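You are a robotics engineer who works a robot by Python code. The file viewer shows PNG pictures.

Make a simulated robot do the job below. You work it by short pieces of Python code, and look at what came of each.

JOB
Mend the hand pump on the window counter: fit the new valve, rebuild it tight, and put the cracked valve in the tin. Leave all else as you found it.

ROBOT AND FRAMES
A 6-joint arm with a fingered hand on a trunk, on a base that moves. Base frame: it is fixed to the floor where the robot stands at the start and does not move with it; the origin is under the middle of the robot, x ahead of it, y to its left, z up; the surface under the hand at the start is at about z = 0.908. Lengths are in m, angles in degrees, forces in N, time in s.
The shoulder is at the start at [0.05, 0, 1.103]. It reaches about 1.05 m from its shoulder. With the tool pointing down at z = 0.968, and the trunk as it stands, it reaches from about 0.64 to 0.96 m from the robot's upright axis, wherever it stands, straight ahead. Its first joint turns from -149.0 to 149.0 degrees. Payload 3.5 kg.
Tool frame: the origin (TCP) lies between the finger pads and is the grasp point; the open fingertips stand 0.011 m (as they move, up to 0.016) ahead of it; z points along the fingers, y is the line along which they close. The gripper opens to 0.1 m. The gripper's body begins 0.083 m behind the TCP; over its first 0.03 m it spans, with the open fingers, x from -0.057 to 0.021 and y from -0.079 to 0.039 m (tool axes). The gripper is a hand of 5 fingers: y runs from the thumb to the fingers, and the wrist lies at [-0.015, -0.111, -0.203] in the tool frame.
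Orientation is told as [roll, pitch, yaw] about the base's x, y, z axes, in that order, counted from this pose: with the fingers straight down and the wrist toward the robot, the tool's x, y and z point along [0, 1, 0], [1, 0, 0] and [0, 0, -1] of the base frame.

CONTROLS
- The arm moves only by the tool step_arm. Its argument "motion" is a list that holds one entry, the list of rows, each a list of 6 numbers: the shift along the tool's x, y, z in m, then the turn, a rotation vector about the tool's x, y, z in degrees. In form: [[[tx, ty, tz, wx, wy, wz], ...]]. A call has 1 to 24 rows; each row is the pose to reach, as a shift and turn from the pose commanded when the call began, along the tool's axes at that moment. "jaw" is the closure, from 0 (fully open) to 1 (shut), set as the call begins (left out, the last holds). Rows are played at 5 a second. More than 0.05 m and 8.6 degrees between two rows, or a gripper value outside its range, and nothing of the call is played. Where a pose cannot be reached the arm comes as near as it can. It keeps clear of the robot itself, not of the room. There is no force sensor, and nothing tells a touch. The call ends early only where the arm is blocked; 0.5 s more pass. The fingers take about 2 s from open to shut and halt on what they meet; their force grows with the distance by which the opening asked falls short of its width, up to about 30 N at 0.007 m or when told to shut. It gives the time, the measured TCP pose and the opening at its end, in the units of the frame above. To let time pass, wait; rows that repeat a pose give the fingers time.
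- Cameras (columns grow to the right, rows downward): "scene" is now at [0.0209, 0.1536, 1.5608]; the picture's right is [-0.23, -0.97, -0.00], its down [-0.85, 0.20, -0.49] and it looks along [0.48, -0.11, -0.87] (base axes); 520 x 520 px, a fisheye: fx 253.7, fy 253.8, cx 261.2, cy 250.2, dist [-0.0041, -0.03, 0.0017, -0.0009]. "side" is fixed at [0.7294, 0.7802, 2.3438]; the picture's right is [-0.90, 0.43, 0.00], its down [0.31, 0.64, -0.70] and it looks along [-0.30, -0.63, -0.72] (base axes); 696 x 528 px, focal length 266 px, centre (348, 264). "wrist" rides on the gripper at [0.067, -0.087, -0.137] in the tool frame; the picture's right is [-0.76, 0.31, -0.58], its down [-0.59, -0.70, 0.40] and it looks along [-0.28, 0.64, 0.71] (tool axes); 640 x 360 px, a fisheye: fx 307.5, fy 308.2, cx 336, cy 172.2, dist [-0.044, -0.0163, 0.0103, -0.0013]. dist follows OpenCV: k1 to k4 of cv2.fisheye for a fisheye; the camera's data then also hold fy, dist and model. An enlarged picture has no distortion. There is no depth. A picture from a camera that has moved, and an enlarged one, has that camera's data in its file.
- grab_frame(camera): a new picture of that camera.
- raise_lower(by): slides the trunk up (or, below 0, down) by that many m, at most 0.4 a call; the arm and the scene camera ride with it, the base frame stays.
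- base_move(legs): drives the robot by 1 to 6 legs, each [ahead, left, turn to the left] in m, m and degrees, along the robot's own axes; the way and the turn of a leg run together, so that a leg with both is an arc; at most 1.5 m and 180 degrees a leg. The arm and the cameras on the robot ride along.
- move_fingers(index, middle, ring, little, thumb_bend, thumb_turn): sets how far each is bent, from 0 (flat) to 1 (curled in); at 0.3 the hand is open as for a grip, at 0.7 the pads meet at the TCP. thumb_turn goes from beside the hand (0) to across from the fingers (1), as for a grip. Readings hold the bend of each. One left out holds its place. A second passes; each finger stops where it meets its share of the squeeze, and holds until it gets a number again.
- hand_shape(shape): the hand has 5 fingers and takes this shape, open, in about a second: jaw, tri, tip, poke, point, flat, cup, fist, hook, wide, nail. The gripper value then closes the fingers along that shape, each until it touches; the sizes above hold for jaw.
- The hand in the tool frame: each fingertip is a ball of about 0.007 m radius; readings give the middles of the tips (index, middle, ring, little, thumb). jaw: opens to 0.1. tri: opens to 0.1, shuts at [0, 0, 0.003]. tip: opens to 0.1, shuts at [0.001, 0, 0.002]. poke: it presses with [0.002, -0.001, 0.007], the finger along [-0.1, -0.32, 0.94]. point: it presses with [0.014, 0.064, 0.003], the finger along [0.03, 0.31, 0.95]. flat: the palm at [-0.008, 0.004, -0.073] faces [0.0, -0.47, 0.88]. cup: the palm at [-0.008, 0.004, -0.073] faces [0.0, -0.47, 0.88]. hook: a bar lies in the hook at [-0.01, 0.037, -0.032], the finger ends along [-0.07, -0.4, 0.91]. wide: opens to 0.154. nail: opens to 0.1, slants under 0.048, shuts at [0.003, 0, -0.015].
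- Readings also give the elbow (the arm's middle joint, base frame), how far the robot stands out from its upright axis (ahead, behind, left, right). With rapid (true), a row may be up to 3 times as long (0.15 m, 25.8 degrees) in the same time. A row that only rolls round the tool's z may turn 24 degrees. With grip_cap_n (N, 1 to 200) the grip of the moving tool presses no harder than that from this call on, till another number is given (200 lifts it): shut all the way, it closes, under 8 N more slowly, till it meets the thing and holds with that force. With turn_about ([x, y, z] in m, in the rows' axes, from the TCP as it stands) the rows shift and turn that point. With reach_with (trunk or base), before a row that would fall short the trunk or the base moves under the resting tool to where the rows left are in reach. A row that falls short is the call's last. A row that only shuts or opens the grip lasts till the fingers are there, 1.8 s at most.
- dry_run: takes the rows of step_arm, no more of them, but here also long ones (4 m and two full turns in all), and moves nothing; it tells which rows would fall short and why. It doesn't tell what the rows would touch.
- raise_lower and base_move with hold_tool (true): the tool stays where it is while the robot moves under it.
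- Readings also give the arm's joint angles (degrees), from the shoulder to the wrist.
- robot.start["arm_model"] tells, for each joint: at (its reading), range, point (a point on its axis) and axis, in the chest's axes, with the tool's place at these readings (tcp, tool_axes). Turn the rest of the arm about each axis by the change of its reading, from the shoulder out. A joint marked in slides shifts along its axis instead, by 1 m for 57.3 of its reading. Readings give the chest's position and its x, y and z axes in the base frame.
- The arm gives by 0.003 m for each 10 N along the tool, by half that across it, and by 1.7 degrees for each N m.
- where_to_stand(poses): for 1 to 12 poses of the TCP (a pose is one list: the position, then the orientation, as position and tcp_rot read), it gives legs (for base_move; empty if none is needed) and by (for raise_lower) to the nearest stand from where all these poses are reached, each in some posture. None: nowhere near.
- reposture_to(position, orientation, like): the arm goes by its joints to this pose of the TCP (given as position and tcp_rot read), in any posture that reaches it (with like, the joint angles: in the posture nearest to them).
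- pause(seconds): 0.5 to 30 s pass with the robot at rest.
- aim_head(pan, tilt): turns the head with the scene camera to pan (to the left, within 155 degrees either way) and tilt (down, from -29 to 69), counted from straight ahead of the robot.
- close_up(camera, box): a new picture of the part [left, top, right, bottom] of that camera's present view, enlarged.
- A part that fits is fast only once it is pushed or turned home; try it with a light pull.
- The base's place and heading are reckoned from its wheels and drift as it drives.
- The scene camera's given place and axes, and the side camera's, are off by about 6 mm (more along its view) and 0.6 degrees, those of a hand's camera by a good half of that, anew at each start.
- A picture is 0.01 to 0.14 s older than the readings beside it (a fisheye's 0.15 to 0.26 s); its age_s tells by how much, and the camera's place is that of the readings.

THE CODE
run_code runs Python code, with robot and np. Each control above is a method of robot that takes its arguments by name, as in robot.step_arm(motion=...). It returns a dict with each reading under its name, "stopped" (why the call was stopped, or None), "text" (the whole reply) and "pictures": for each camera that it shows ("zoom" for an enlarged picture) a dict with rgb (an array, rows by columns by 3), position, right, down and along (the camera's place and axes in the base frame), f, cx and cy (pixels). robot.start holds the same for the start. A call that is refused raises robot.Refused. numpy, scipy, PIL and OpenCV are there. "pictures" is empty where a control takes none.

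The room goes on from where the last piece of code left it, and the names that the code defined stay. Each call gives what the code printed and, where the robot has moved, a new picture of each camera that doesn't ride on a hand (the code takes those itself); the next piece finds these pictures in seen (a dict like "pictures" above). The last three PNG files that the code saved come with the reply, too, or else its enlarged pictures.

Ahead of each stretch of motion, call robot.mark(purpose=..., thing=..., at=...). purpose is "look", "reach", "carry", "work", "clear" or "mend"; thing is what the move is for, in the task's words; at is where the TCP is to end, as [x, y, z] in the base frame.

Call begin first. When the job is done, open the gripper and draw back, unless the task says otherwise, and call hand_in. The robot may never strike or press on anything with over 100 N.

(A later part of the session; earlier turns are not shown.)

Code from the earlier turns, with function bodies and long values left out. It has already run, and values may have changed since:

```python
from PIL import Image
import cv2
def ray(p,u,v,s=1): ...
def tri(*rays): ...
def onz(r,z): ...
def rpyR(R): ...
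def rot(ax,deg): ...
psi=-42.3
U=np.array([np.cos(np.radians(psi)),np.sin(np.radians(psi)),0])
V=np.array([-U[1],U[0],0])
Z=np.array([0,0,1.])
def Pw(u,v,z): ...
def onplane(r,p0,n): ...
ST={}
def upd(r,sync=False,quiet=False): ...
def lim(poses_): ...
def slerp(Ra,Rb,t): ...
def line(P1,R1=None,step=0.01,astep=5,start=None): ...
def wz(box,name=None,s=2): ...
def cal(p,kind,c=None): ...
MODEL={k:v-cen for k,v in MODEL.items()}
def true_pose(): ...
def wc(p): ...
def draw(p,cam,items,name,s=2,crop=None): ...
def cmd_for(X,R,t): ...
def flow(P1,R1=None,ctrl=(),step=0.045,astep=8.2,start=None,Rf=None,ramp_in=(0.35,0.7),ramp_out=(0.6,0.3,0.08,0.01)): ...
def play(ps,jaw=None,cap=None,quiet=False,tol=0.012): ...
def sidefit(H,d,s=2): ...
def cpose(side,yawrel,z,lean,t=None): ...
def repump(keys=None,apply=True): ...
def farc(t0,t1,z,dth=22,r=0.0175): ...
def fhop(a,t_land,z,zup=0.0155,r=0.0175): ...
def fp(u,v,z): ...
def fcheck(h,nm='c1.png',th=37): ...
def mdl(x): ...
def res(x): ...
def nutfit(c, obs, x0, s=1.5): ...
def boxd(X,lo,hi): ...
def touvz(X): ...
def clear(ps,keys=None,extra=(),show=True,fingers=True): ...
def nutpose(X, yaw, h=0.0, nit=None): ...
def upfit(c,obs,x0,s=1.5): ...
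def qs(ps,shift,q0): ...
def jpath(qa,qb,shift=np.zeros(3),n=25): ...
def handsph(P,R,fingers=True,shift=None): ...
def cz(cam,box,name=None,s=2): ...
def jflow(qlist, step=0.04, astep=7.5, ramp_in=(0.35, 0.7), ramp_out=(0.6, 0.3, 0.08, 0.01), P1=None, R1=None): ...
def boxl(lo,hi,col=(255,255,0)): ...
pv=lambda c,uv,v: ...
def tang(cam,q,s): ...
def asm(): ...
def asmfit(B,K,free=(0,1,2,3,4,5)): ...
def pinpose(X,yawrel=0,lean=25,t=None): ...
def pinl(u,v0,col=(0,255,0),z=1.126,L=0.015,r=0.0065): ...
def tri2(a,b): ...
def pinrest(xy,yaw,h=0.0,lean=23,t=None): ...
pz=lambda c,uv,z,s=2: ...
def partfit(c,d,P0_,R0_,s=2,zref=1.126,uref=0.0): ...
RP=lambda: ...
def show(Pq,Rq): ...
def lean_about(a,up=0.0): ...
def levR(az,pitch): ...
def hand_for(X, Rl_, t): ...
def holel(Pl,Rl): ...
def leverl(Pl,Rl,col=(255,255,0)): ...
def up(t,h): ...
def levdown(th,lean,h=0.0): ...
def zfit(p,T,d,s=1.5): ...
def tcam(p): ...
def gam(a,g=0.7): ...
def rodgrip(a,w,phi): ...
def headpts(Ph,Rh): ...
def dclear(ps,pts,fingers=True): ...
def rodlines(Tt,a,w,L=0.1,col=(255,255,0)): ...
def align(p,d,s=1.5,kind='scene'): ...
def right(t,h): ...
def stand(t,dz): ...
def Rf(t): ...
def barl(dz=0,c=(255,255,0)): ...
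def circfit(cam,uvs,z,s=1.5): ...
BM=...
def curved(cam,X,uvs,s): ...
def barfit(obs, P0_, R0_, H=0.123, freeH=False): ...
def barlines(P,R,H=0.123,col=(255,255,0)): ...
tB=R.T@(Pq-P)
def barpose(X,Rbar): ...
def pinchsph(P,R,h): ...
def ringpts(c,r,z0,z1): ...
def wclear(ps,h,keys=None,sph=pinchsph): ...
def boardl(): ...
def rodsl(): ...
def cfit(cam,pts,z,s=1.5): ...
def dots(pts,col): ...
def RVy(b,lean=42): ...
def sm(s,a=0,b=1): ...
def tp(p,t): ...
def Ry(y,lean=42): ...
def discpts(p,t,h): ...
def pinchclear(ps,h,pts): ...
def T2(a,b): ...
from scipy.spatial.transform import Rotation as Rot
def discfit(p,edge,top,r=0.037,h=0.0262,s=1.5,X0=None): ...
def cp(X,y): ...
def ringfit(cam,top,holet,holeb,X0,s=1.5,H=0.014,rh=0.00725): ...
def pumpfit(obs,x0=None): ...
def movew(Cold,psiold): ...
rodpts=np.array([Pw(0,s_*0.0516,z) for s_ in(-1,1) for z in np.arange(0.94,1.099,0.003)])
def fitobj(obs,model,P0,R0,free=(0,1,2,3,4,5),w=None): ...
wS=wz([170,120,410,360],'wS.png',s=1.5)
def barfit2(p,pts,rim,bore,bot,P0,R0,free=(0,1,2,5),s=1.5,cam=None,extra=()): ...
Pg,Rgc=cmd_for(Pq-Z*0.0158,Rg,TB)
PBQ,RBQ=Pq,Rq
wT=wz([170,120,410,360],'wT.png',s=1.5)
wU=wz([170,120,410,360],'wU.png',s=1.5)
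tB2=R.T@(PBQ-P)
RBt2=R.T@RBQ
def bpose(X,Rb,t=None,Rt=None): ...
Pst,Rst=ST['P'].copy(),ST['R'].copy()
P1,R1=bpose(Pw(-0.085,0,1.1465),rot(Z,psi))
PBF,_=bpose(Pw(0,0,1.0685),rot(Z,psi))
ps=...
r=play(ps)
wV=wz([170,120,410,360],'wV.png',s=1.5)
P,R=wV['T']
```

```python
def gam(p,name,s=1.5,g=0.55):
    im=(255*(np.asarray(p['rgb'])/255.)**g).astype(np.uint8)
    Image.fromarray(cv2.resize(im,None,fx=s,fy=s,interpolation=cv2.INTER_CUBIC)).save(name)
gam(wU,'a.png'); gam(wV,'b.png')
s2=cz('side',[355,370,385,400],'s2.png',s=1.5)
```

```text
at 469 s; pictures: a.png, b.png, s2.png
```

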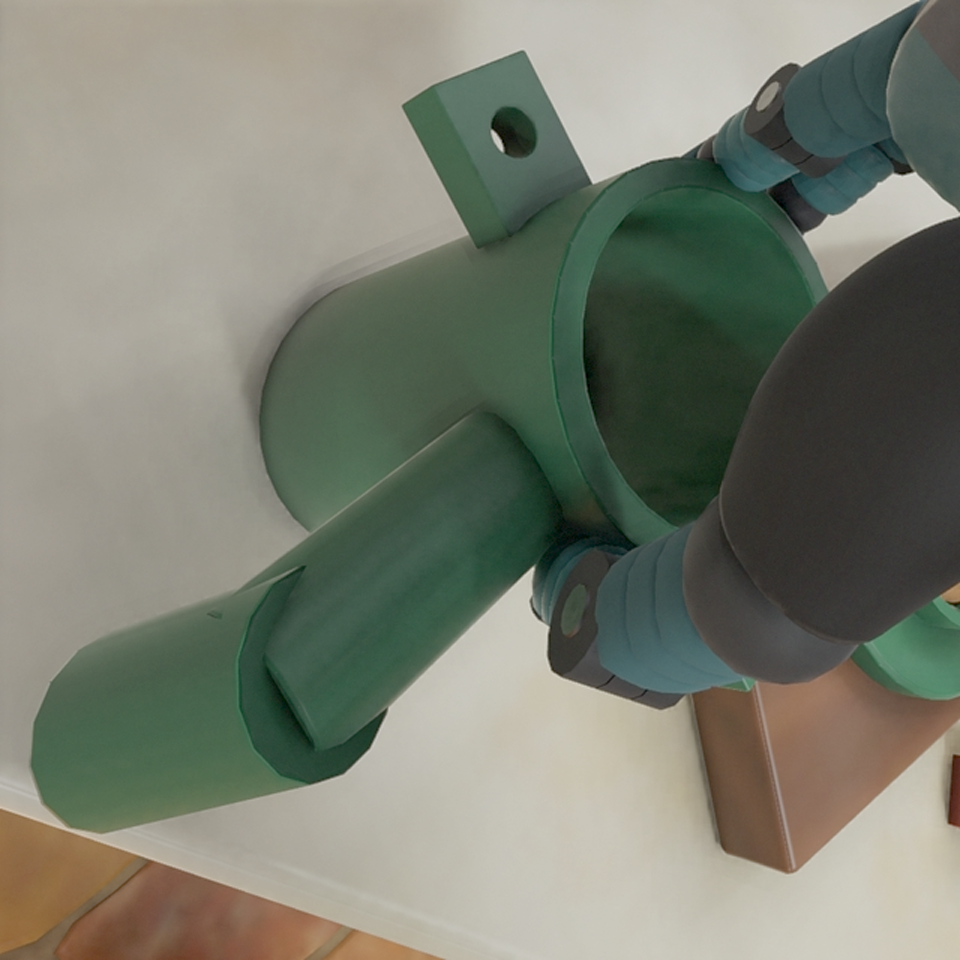

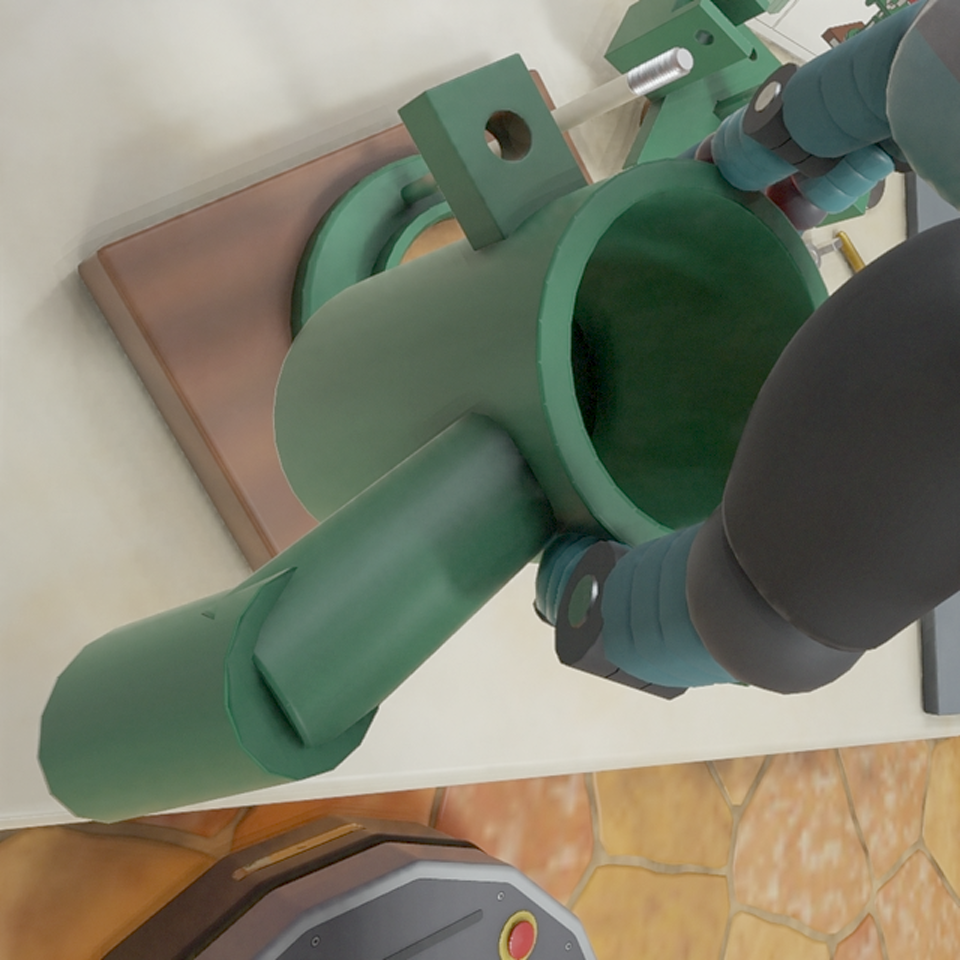

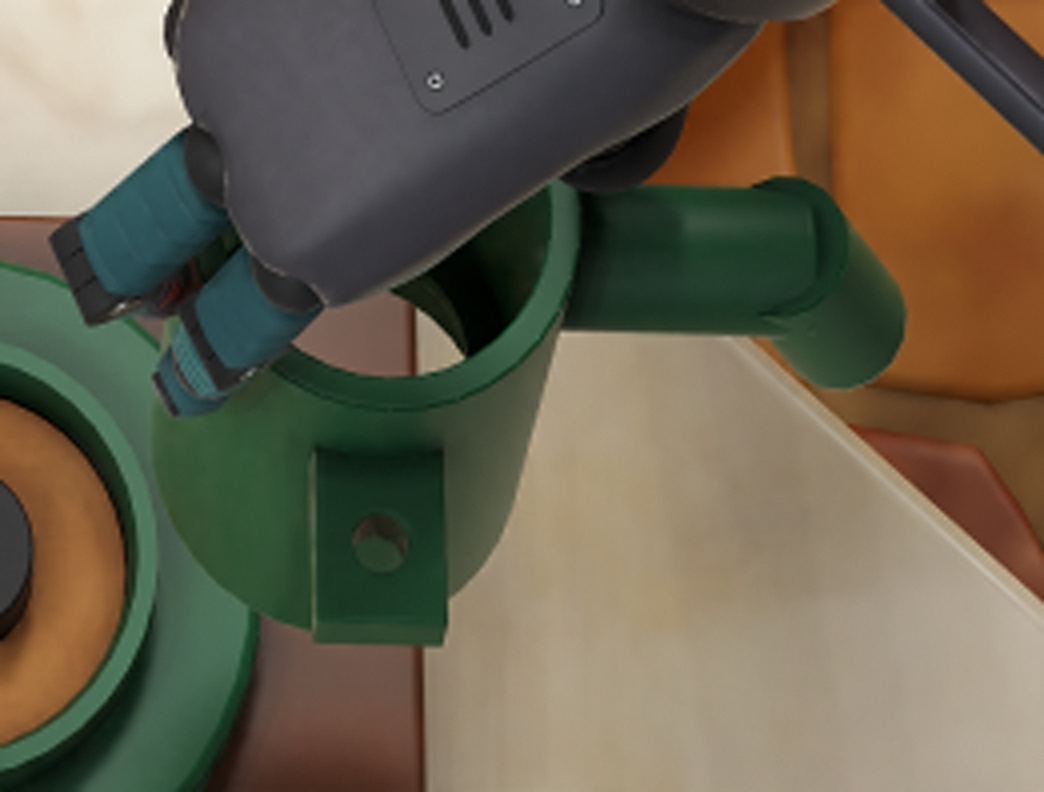

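```python
sp={'spA':[(177,579),(313,573),(305,566),(297,567)],'spB':[(136,651),(274,661),(265,656),(253,655)],'spC':[(183,724),(326,759),(317,750),(305,745)],'spD':[(101,617),(222,621),(215,613),(209,613)]}
# upright reference
PU,RU=barfit2(wU,{'lf_pt':(434,85),'lf_ht':(524,50),'lf_pb':(402,105),'lf_hole':(513,132)},[(552,330),(560,270),(585,210),(630,169),(685,157),(800,235),(822,280),(560,400),(580,470),(615,525)],[(582,330),(592,265),(622,217),(680,187),(740,200),(790,250),(590,400),(615,465),(650,508)],[(260,420),(268,370),(295,322),(270,475),(300,523)],PBQ,RBQ)
print(PU,PBQ, np.degrees(np.arctan2(RU[1,0],RU[0,0])))
for k,v in sp.items():
    X,e=tri(ray(wc(wS),*v[0],1.5),ray(wc(wT),*v[1],1.5)); m=RBQ.T@(X-PBQ)
    # slide onto the ray of the reference picture
    o,d=ray(wc(wU),*v[2],1.5); Xu=PU+RU@m; Xu=o+d*((Xu-o)@d); BM[k]=RU.T@(Xu-PU); print(k,np.round(m,4),np.round(BM[k],4),e)
# take out the model bias of the lug corners the same way
BM0=dict(BM)
for k,uv in {'lf_pt':(434,85),'lf_ht':(524,50),'lf_pb':(402,105),'lf_hole':(513,132)}.items():
    o,d=ray(wc(wU),*uv,1.5); Xu=PU+RU@BM[k]; Xu=o+d*((Xu-o)@d); print(k,np.round((RU.T@(Xu-PU)-BM[k])*1000,2))
P,R=wV['T']
ptsV={'lf_pt':(426,91),'lf_ht':(518,54),'lf_pb':(398,109),'lf_hole':(508,135)}; ptsV.update({k:v[3] for k,v in sp.items()})
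rimV=[(538,330),(547,275),(577,213),(620,173),(680,159),(800,235),(823,285),(545,400),(568,470),(605,527)]
boreV=[(571,330),(581,270),(612,220),(675,189),(740,203),(790,252),(578,400),(603,467),(640,512)]
botV=[(274,420),(280,372),(305,322),(284,472),(312,516)]
PV_,RV_=barfit2(wV,ptsV,rimV,boreV,botV,P+R@tB2,R@RBt2,free=range(6))
def showb(Pq,Rq):
    Rr=rot(Z,psi).T@Rq; print('rim',np.round(touvz(Pq)[0],4),'rotvec(u,v,z)',np.round(np.degrees(Rot.from_matrix(Rr).as_rotvec()),2),'holes',np.round(touvz(Pq+Rq@np.array([0,0.0516,-0.0345]))[0],4),np.round(touvz(Pq+Rq@np.array([0,-0.0516,-0.0345]))[0],4),'bottom',np.round(touvz(Pq-Rq[:,2]*0.121)[0],4))
showb(PV_,RV_)
cs=cal(s2,'side')
PS_,RS_=barfit2(wV,ptsV,rimV,boreV,botV,P+R@tB2,R@RBt2,free=range(6),extra=[(cs,{'lf_hole':(381,543),'lf_ht':(316,627),'lf_pt':(447,628)},[(580,230),(565,300),(520,365),(460,402),(390,409),(320,395)],[],[(155,470),(180,545),(240,605),(490,565)],0.5)])
showb(PS_,RS_)
draw(s2,cs,barlines(PV_,RV_,H=0.121),'o1.png',s=1.5)
print(touvz(onz(ray(wc(wV),681,61,1.5),1.0984)), touvz(onz(ray(wc(wV),101,249,1.5),0.930)),MODEL['base_pf'])
```

```text
rms 2.03 max 3.9
[0.4045 0.4856 1.0219] [0.4036 0.4845 1.0214] -5.914264506712743
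spA [-0.0729  0.0129 -0.0102] [-0.0739  0.0134 -0.0107] [0.0002, 0.0002]
spB [-0.0828  0.0083 -0.0063] [-0.0839  0.0088 -0.0067] [0.0003, 0.0003]
spC [-0.0823 -0.0067 -0.0094] [-0.0835 -0.0061 -0.01  ] [0.0001, 0.0001]
spD [-0.0828  0.0136 -0.0164] [-0.0837  0.0141 -0.0167] [0.0001, 0.0001]
lf_pt [0.19 0.65 0.21]
lf_ht [0.09 0.52 0.14]
lf_pb [-0.02  0.73  0.07]
lf_hole [-0.14  0.74 -0.1 ]
rms 1.77 max 3.6
rim [-0.0843  0.0013  1.1451] rotvec(u,v,z) [-0.48 -2.67  0.76] holes [-0.0834  0.0527  1.1102] [-0.0821 -0.0505  1.1111] bottom [-0.0787  0.0004  1.0243]
rms 2.18 max 6.5
rim [-0.0841  0.0014  1.1448] rotvec(u,v,z) [-0.37 -2.69  0.89] holes [-0.0833  0.0528  1.11  ] [-0.0817 -0.0504  1.1107] bottom [-0.0784  0.0007  1.0239]
[[0.0006 0.0516 1.0984]] [[-0.0979  0.0802  0.93  ]] [-0.0979  0.0785  0.9302]
at 469 s; pictures: o1.png
```

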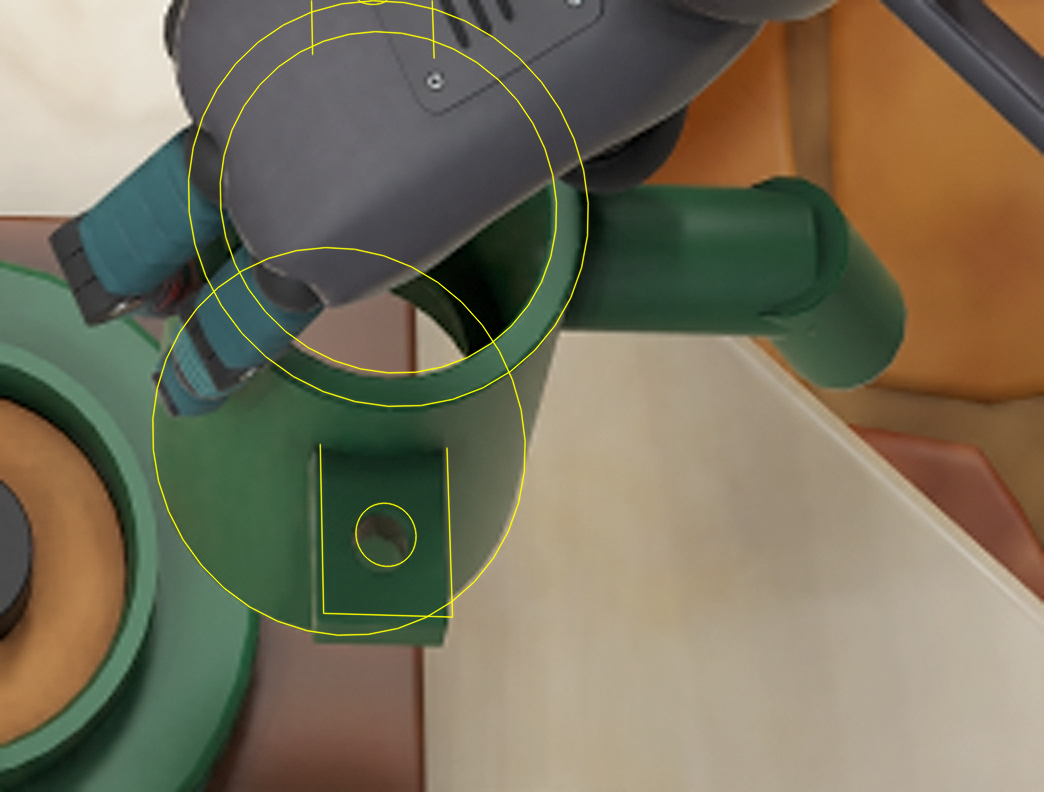

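```python
P,R=wV['T']
tB2=R.T@((PV_+PS_)/2-P); RBt2=R.T@slerp(RV_,RS_,0.5)
P1,R1=bpose(Pw(0,0,1.140),rot(Z,psi))
Pst,Rst=ST['P'].copy(),ST['R'].copy()
ps=flow(P1,R1,ctrl=[P1-U*0.02+Z*0.005],step=0.016,Rf=lambda s:slerp(Rst,R1,sm(s,0,0.5)))
print(lim(ps),dclear(ps,rodpts))
r=play(ps)
print(r['bend'],r['fingertips'])
wW=wz([170,120,410,360],'wW.png',s=1.5); wW['T']=true_pose()
wX=wz([265,130,345,210],'wX.png',s=1.5); wX['T']=true_pose()
s2=cz('side',[332,372,362,402],'s2.png',s=1.5)
c1=cz('scene',[150,135,210,195],'c1.png',s=1.5)
```

```text
([], array([-34.7, 100. ,   0. ,  14.9, -35.9, -95.6,  58.8]), array([-27.9, 100.3,   0. ,  15.3, -32.7, -92.1,  63.2])) [(80, 9), (73, 9), (65, 9), (59, 9), (53, 14), (46, 14), (44, 14), (43, 14), (43, 14), (43, 14)]
t 471.0 stop None pos [0.5318 0.3398 1.1261] rpy [-9.1, 4.5, -2.9] gap 0.0609 err mm [-0.8  1.  -0.4] deg [-0.19  0.    0.15] q [-28.1  99.9   0.   15.  -32.8 -92.3  58.8] chest z 1.2091
[0.42, 0.43, 1.0, 1.0, 0.47, 0.99] [[0.0089, 0.043, 0.003], [-0.0085, 0.0404, 0.0032], [-0.0225, -0.0194, -0.055], [-0.0319, -0.0171, -0.0632], [0.0003, -0.0388, 0.0036]]
at 471 s; pictures: scene, side, wX.png, s2.png, c1.png
```

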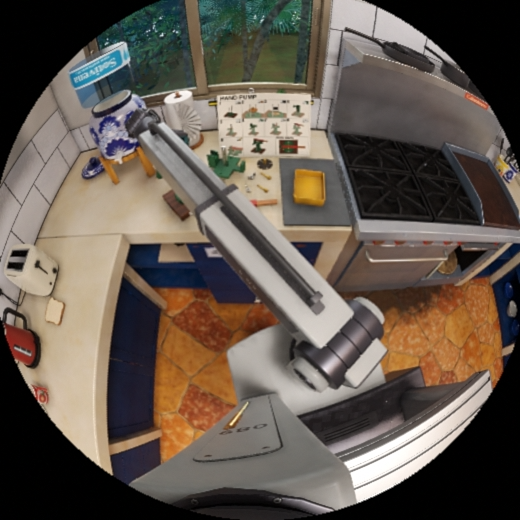

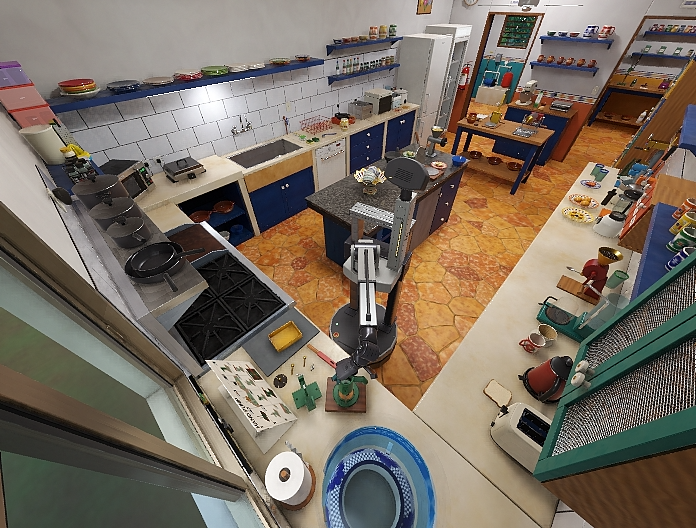

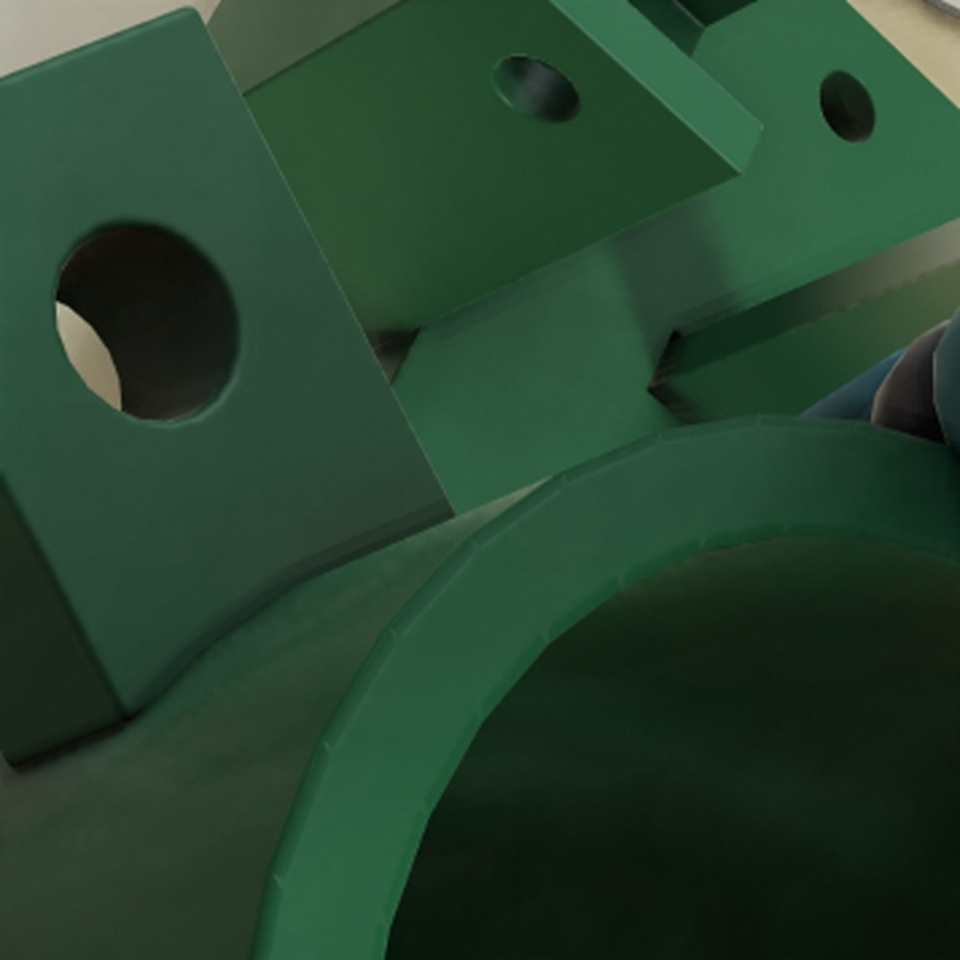

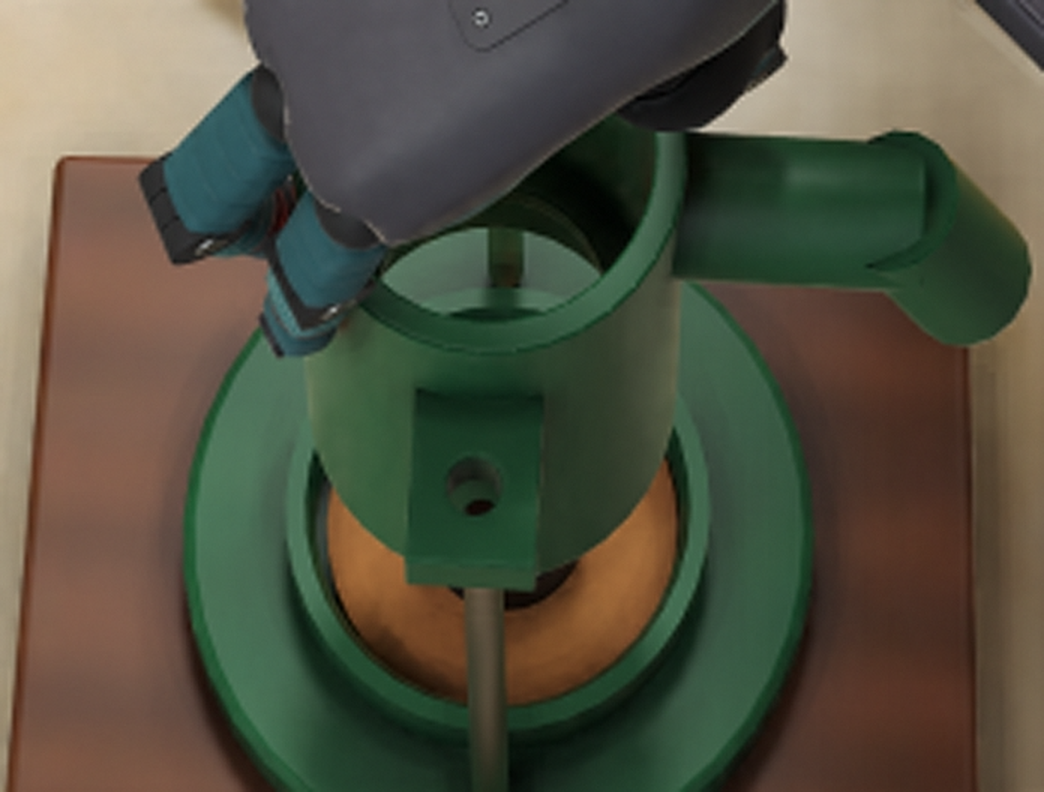

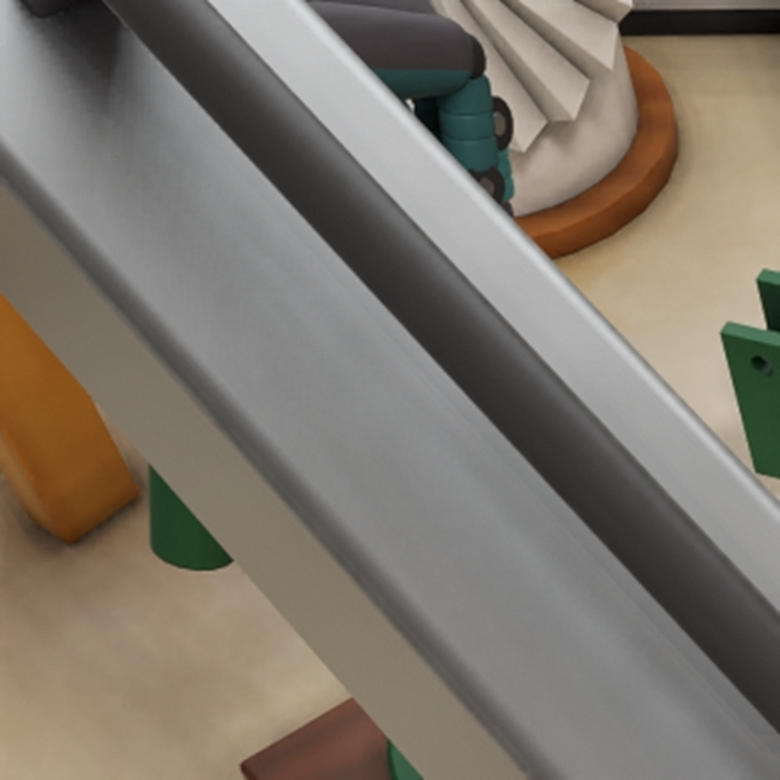

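```python
P,R=wW['T']
Pq,Rq=P+R@tB2,R@RBt2
gam(wW,'a.png')
draw(wW,wc(wW),barlines(Pq,Rq,H=0.121)+rodsl()+boardl(),'o2.png',s=1.5)
draw(s2,cal(s2,'side'),barlines(Pq,Rq,H=0.121)+rodsl()+boardl(),'o1.png',s=1.5)
```

```text
at 471 s; pictures: a.png, o2.png, o1.png
```

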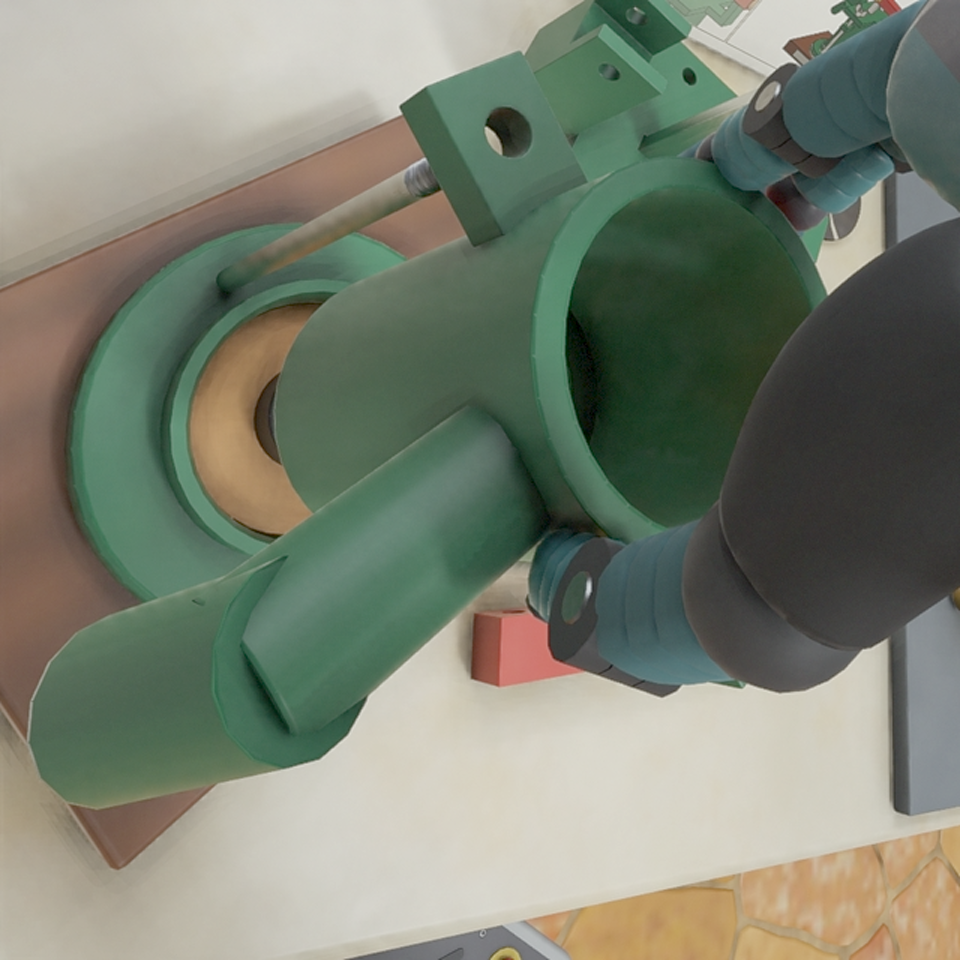

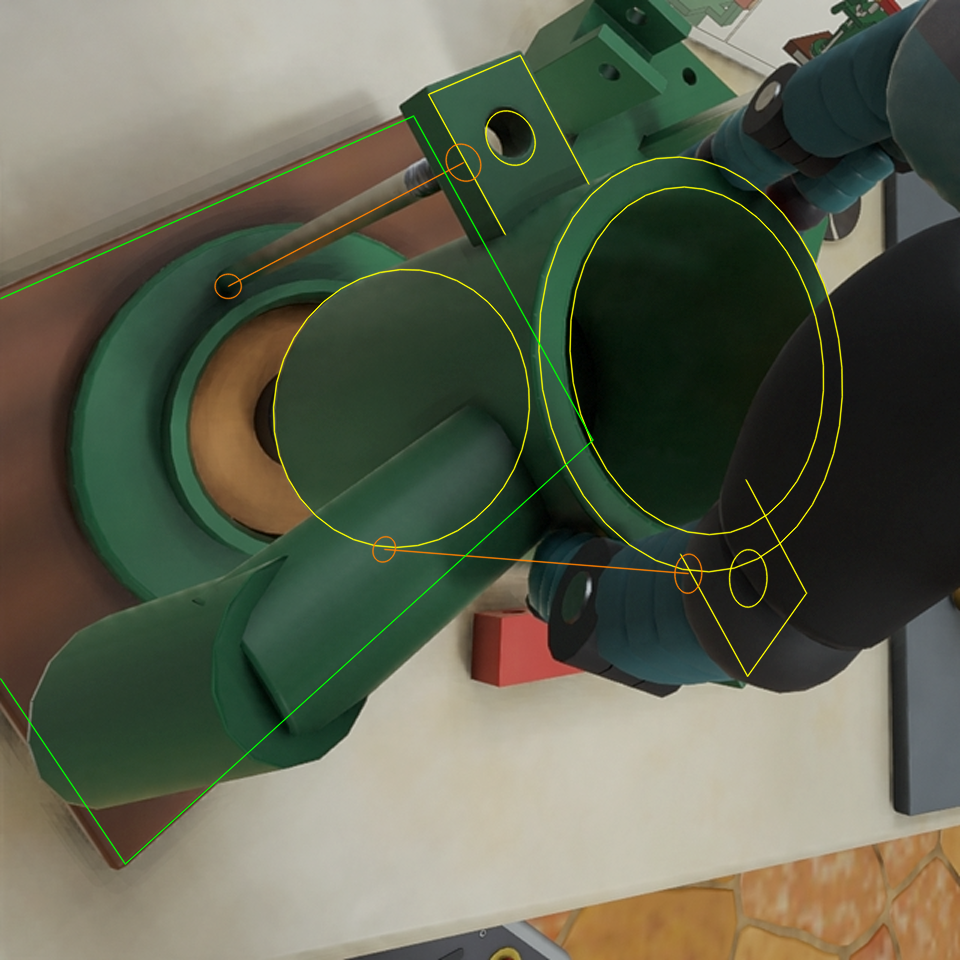

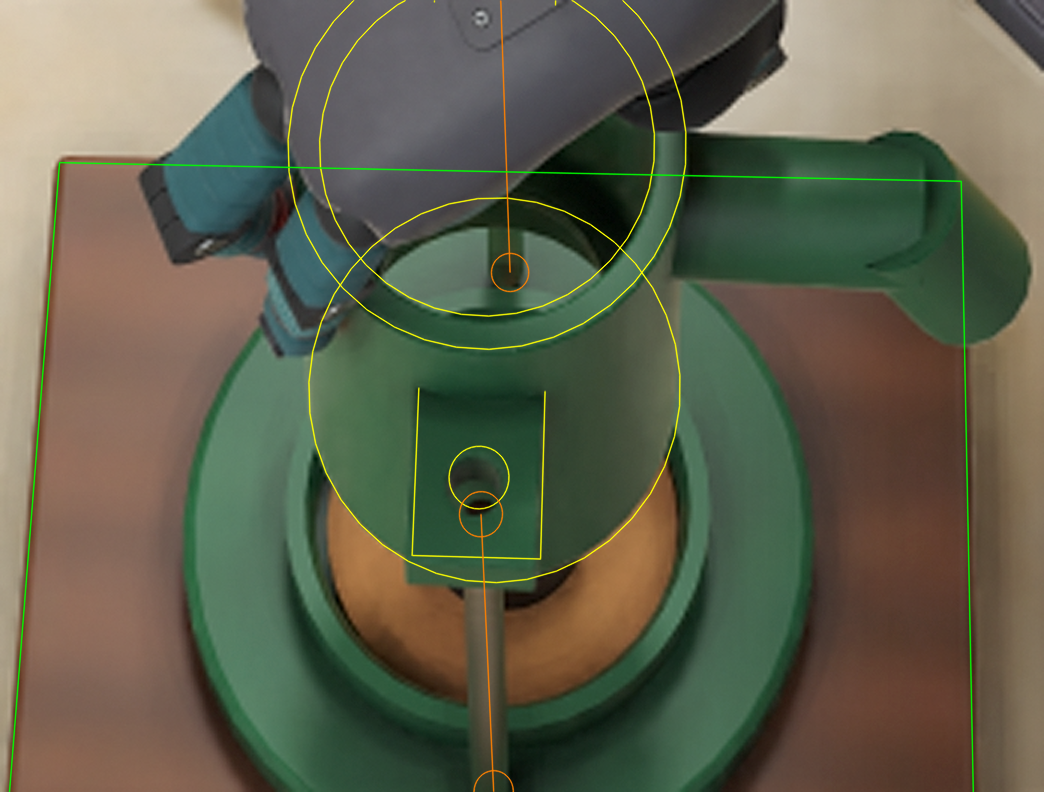

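```python
ptsW={'lf_pt':(427,87),'lf_ht':(521,51),'lf_pb':(399,105),'lf_hole':(508,132),'spA':(288,556),'spB':(243,642),'spC':(293,733),'spD':(199,600)}
rimW=[(531,330),(541,272),(572,210),(618,170),(680,156),(797,230),(822,280),(538,400),(560,465),(598,525)]
boreW=[(568,320),(578,262),(610,214),(672,186),(738,199),(788,248),(574,400),(598,465),(635,508)]
botW=[(274,415),(280,370),(305,322),(284,467),(312,512)]
PW_,RW_=barfit2(wW,ptsW,rimW,boreW,botW,Pq,Rq,free=range(6)); showb(PW_,RW_)
cam=wc(wW)
cr,rr=cfit(cam,[(187,420),(197,375),(225,332),(265,308),(310,303),(192,465),(215,505),(260,538)],0.9545); print('ring',touvz(cr),rr)
print('far foot',touvz(onz(ray(cam,228,281,1.5),0.9425)),'pn',touvz(onz(ray(cam,121,866,1.5),0.930)))
# far rod: distance of the ray through its middle from the model axis
for uv in [(415,181),(330,226),(250,268)]:
    o,d=ray(cam,*uv,1.5); n_=np.cross(d,Z); n_/=np.linalg.norm(n_); print('rod off',(o-Pw(0,0.0516,1))@n_, 'hole off',(o-(PW_+RW_@np.array([0,0.0523,-0.0345])))@n_, n_@U,n_@V)
cs=cal(s2,'side')
print('side hole',touvz(onz(ray(cs,473,484,1.5),1.117)),'side rod',[np.round(touvz(onplane(ray(cs,*uv,1.5),Pw(0,0.052,1),V))[0],4) for uv in [(484,600),(489,780)]] if True else None)
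```

```text
rms 1.78 max 3.7
rim [-0.0004  0.0008  1.14  ] rotvec(u,v,z) [-0.29 -0.72 -0.86] holes [0.0008 0.0522 1.1053] [-0.0008 -0.051   1.1058] bottom [0.0011 0.0001 1.019 ]
ring [[-0.002   0.0021  0.9545]] 0.037479832898002455
far foot [[0.0008 0.053  0.9425]] pn [[-0.0984 -0.078   0.93  ]]
rod off -0.0012631067113417392 hole off -1.0777435105745342e-05 0.02373734982923536 -0.9997182294142107
rod off -0.0013926940008239007 hole off -0.00014132553702567914 0.024930486679474454 -0.9996891871146374
rod off -0.0016553714514640492 hole off -0.00040595609811259705 0.02734895912752598 -0.9996259472595942
side hole [[0.001  0.0528 1.117 ]] side rod [array([0.    , 0.052 , 1.0541]), array([0.0007, 0.052 , 0.9507])]
at 471 s; pictures: none, as the robot has not moved
```

```python
P,R=wW['T']
tB2=R.T@(PW_-P); RBt2=R.T@RW_
Pa,Ra=bpose(Pw(-0.0002,0.0006,1.137),rot(Z,psi+0.1))
Pb,_=bpose(Pw(-0.0002,0.0006,1.116),rot(Z,psi+0.1))
ps=line(Pa,Ra,step=0.002,astep=0.6); ps+=flow(Pb,Ra,step=0.004,start=ps[-1],ramp_in=(0.5,))
r=play(ps)
print(r['bend'],r['fingertips'])
wW2=wz([170,120,410,360],'wW2.png',s=1.5); wW2['T']=true_pose(); gam(wW2,'a.png')
s2=cz('side',[332,372,362,402],'s2.png',s=1.5)
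```

```text
t 473.3 stop None pos [0.5319 0.3396 1.1028] rpy [-8.6, 5.1, -2.0] gap 0.0609 err mm [-0.7  1.   0.3] deg [-0.07  0.21  0.02] q [-27.8  98.3   0.   14.7 -31.9 -90.   59. ] chest z 1.2091
[0.42, 0.43, 1.0, 1.0, 0.49, 0.99] [[0.0086, 0.0433, 0.0035], [-0.0085, 0.0404, 0.0032], [-0.0225, -0.0194, -0.055], [-0.0319, -0.0171, -0.0632], [0.0011, -0.0394, 0.0033]]
at 473 s; pictures: scene, side, wW2.png, a.png, s2.png
```

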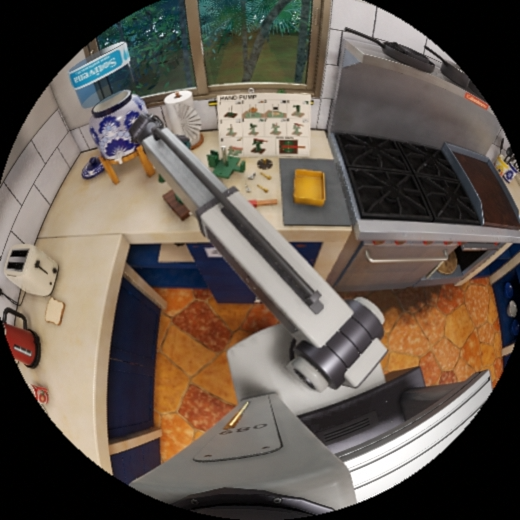

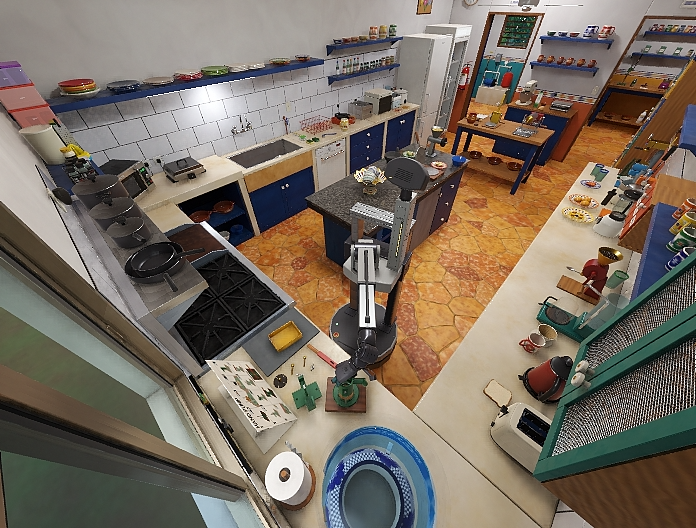

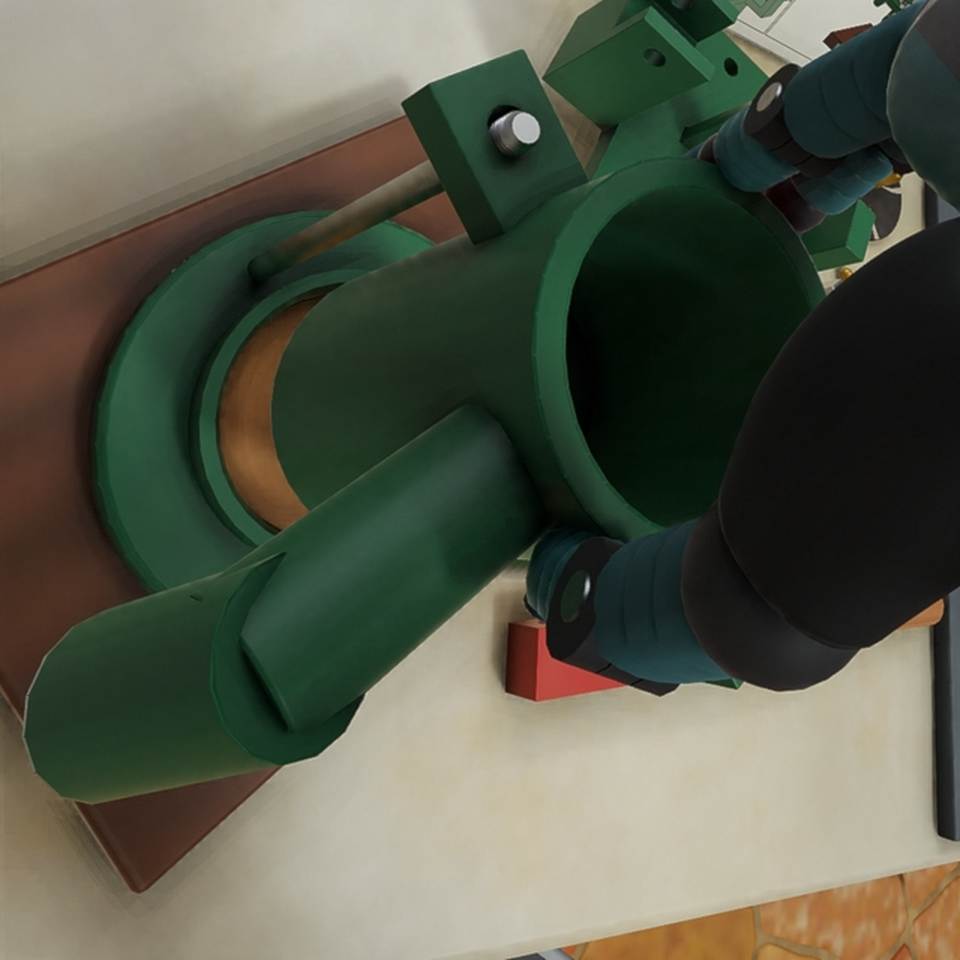

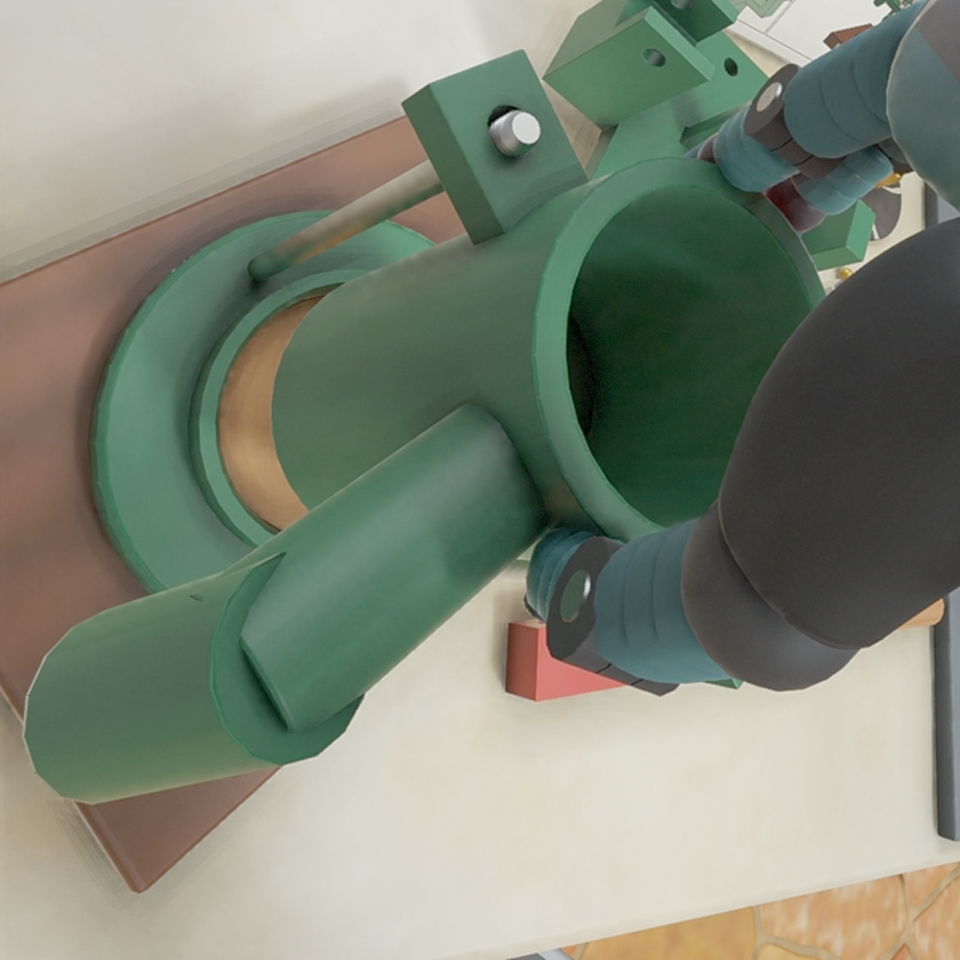

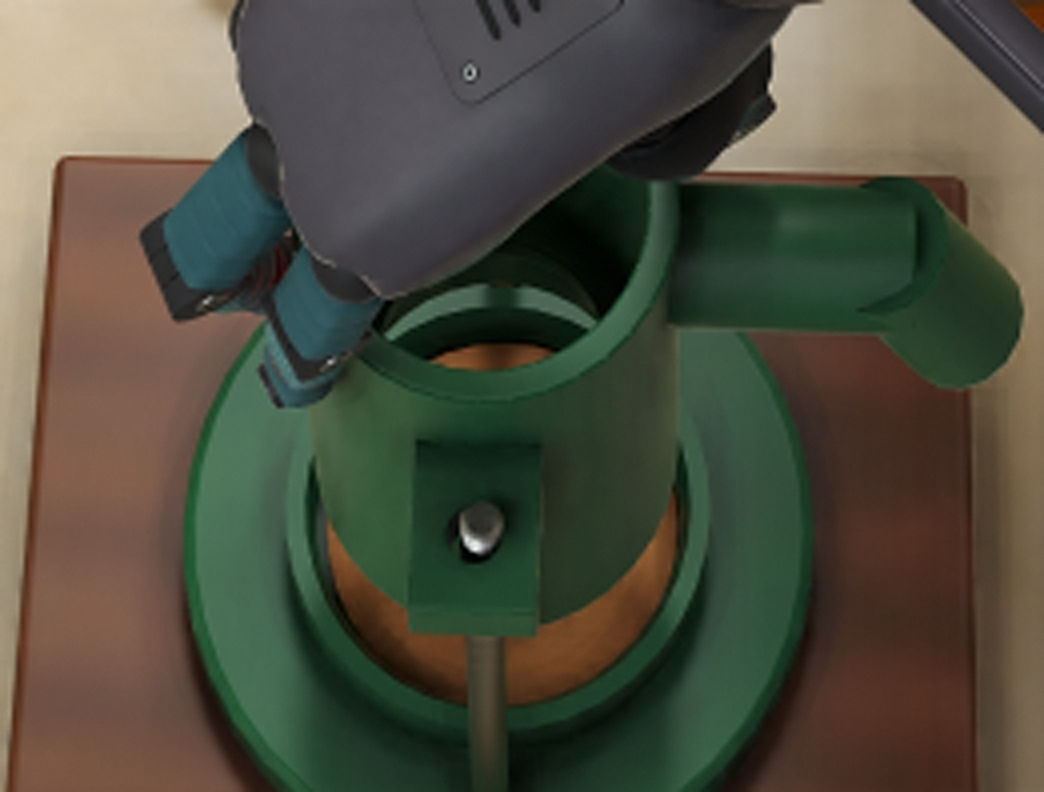

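```python
Pb,Ra=bpose(Pw(-0.0006,0.0002,1.0680),rot(Z,psi+0.1))
ps=flow(Pb,Ra,step=0.008,ramp_out=(0.7,0.5,0.3,0.08,0.01))
print(dclear(ps,rodpts))
r=play(ps)
print(r['bend'],r['fingertips'])
wW3=wz([170,120,410,360],'wW3.png',s=1.5); wW3['T']=true_pose(); gam(wW3,'a.png')
s2=cz('side',[332,372,362,402],'s2.png',s=1.5)
```

```text
[(35, 9), (33, 9), (30, 9), (28, 9), (28, 9), (28, 9), (26, 8), (24, 8), (24, 8), (24, 8), (24, 8)]
t 475.6 stop None pos [0.5313 0.3396 1.0549] rpy [-8.5, 5.0, -2.0] gap 0.0611 err mm [-0.8  1.2  0.4] deg [0.02 0.11 0.01] q [-27.9  94.5   0.   14.4 -32.  -86.9  61.1] chest z 1.2092
[0.42, 0.43, 1.0, 1.0, 0.49, 0.99] [[0.0086, 0.0433, 0.0035], [-0.0085, 0.0404, 0.0032], [-0.0225, -0.0194, -0.055], [-0.0319, -0.0171, -0.0632], [0.0011, -0.0394, 0.0033]]
at 476 s; pictures: scene, side, wW3.png, a.png, s2.png
```

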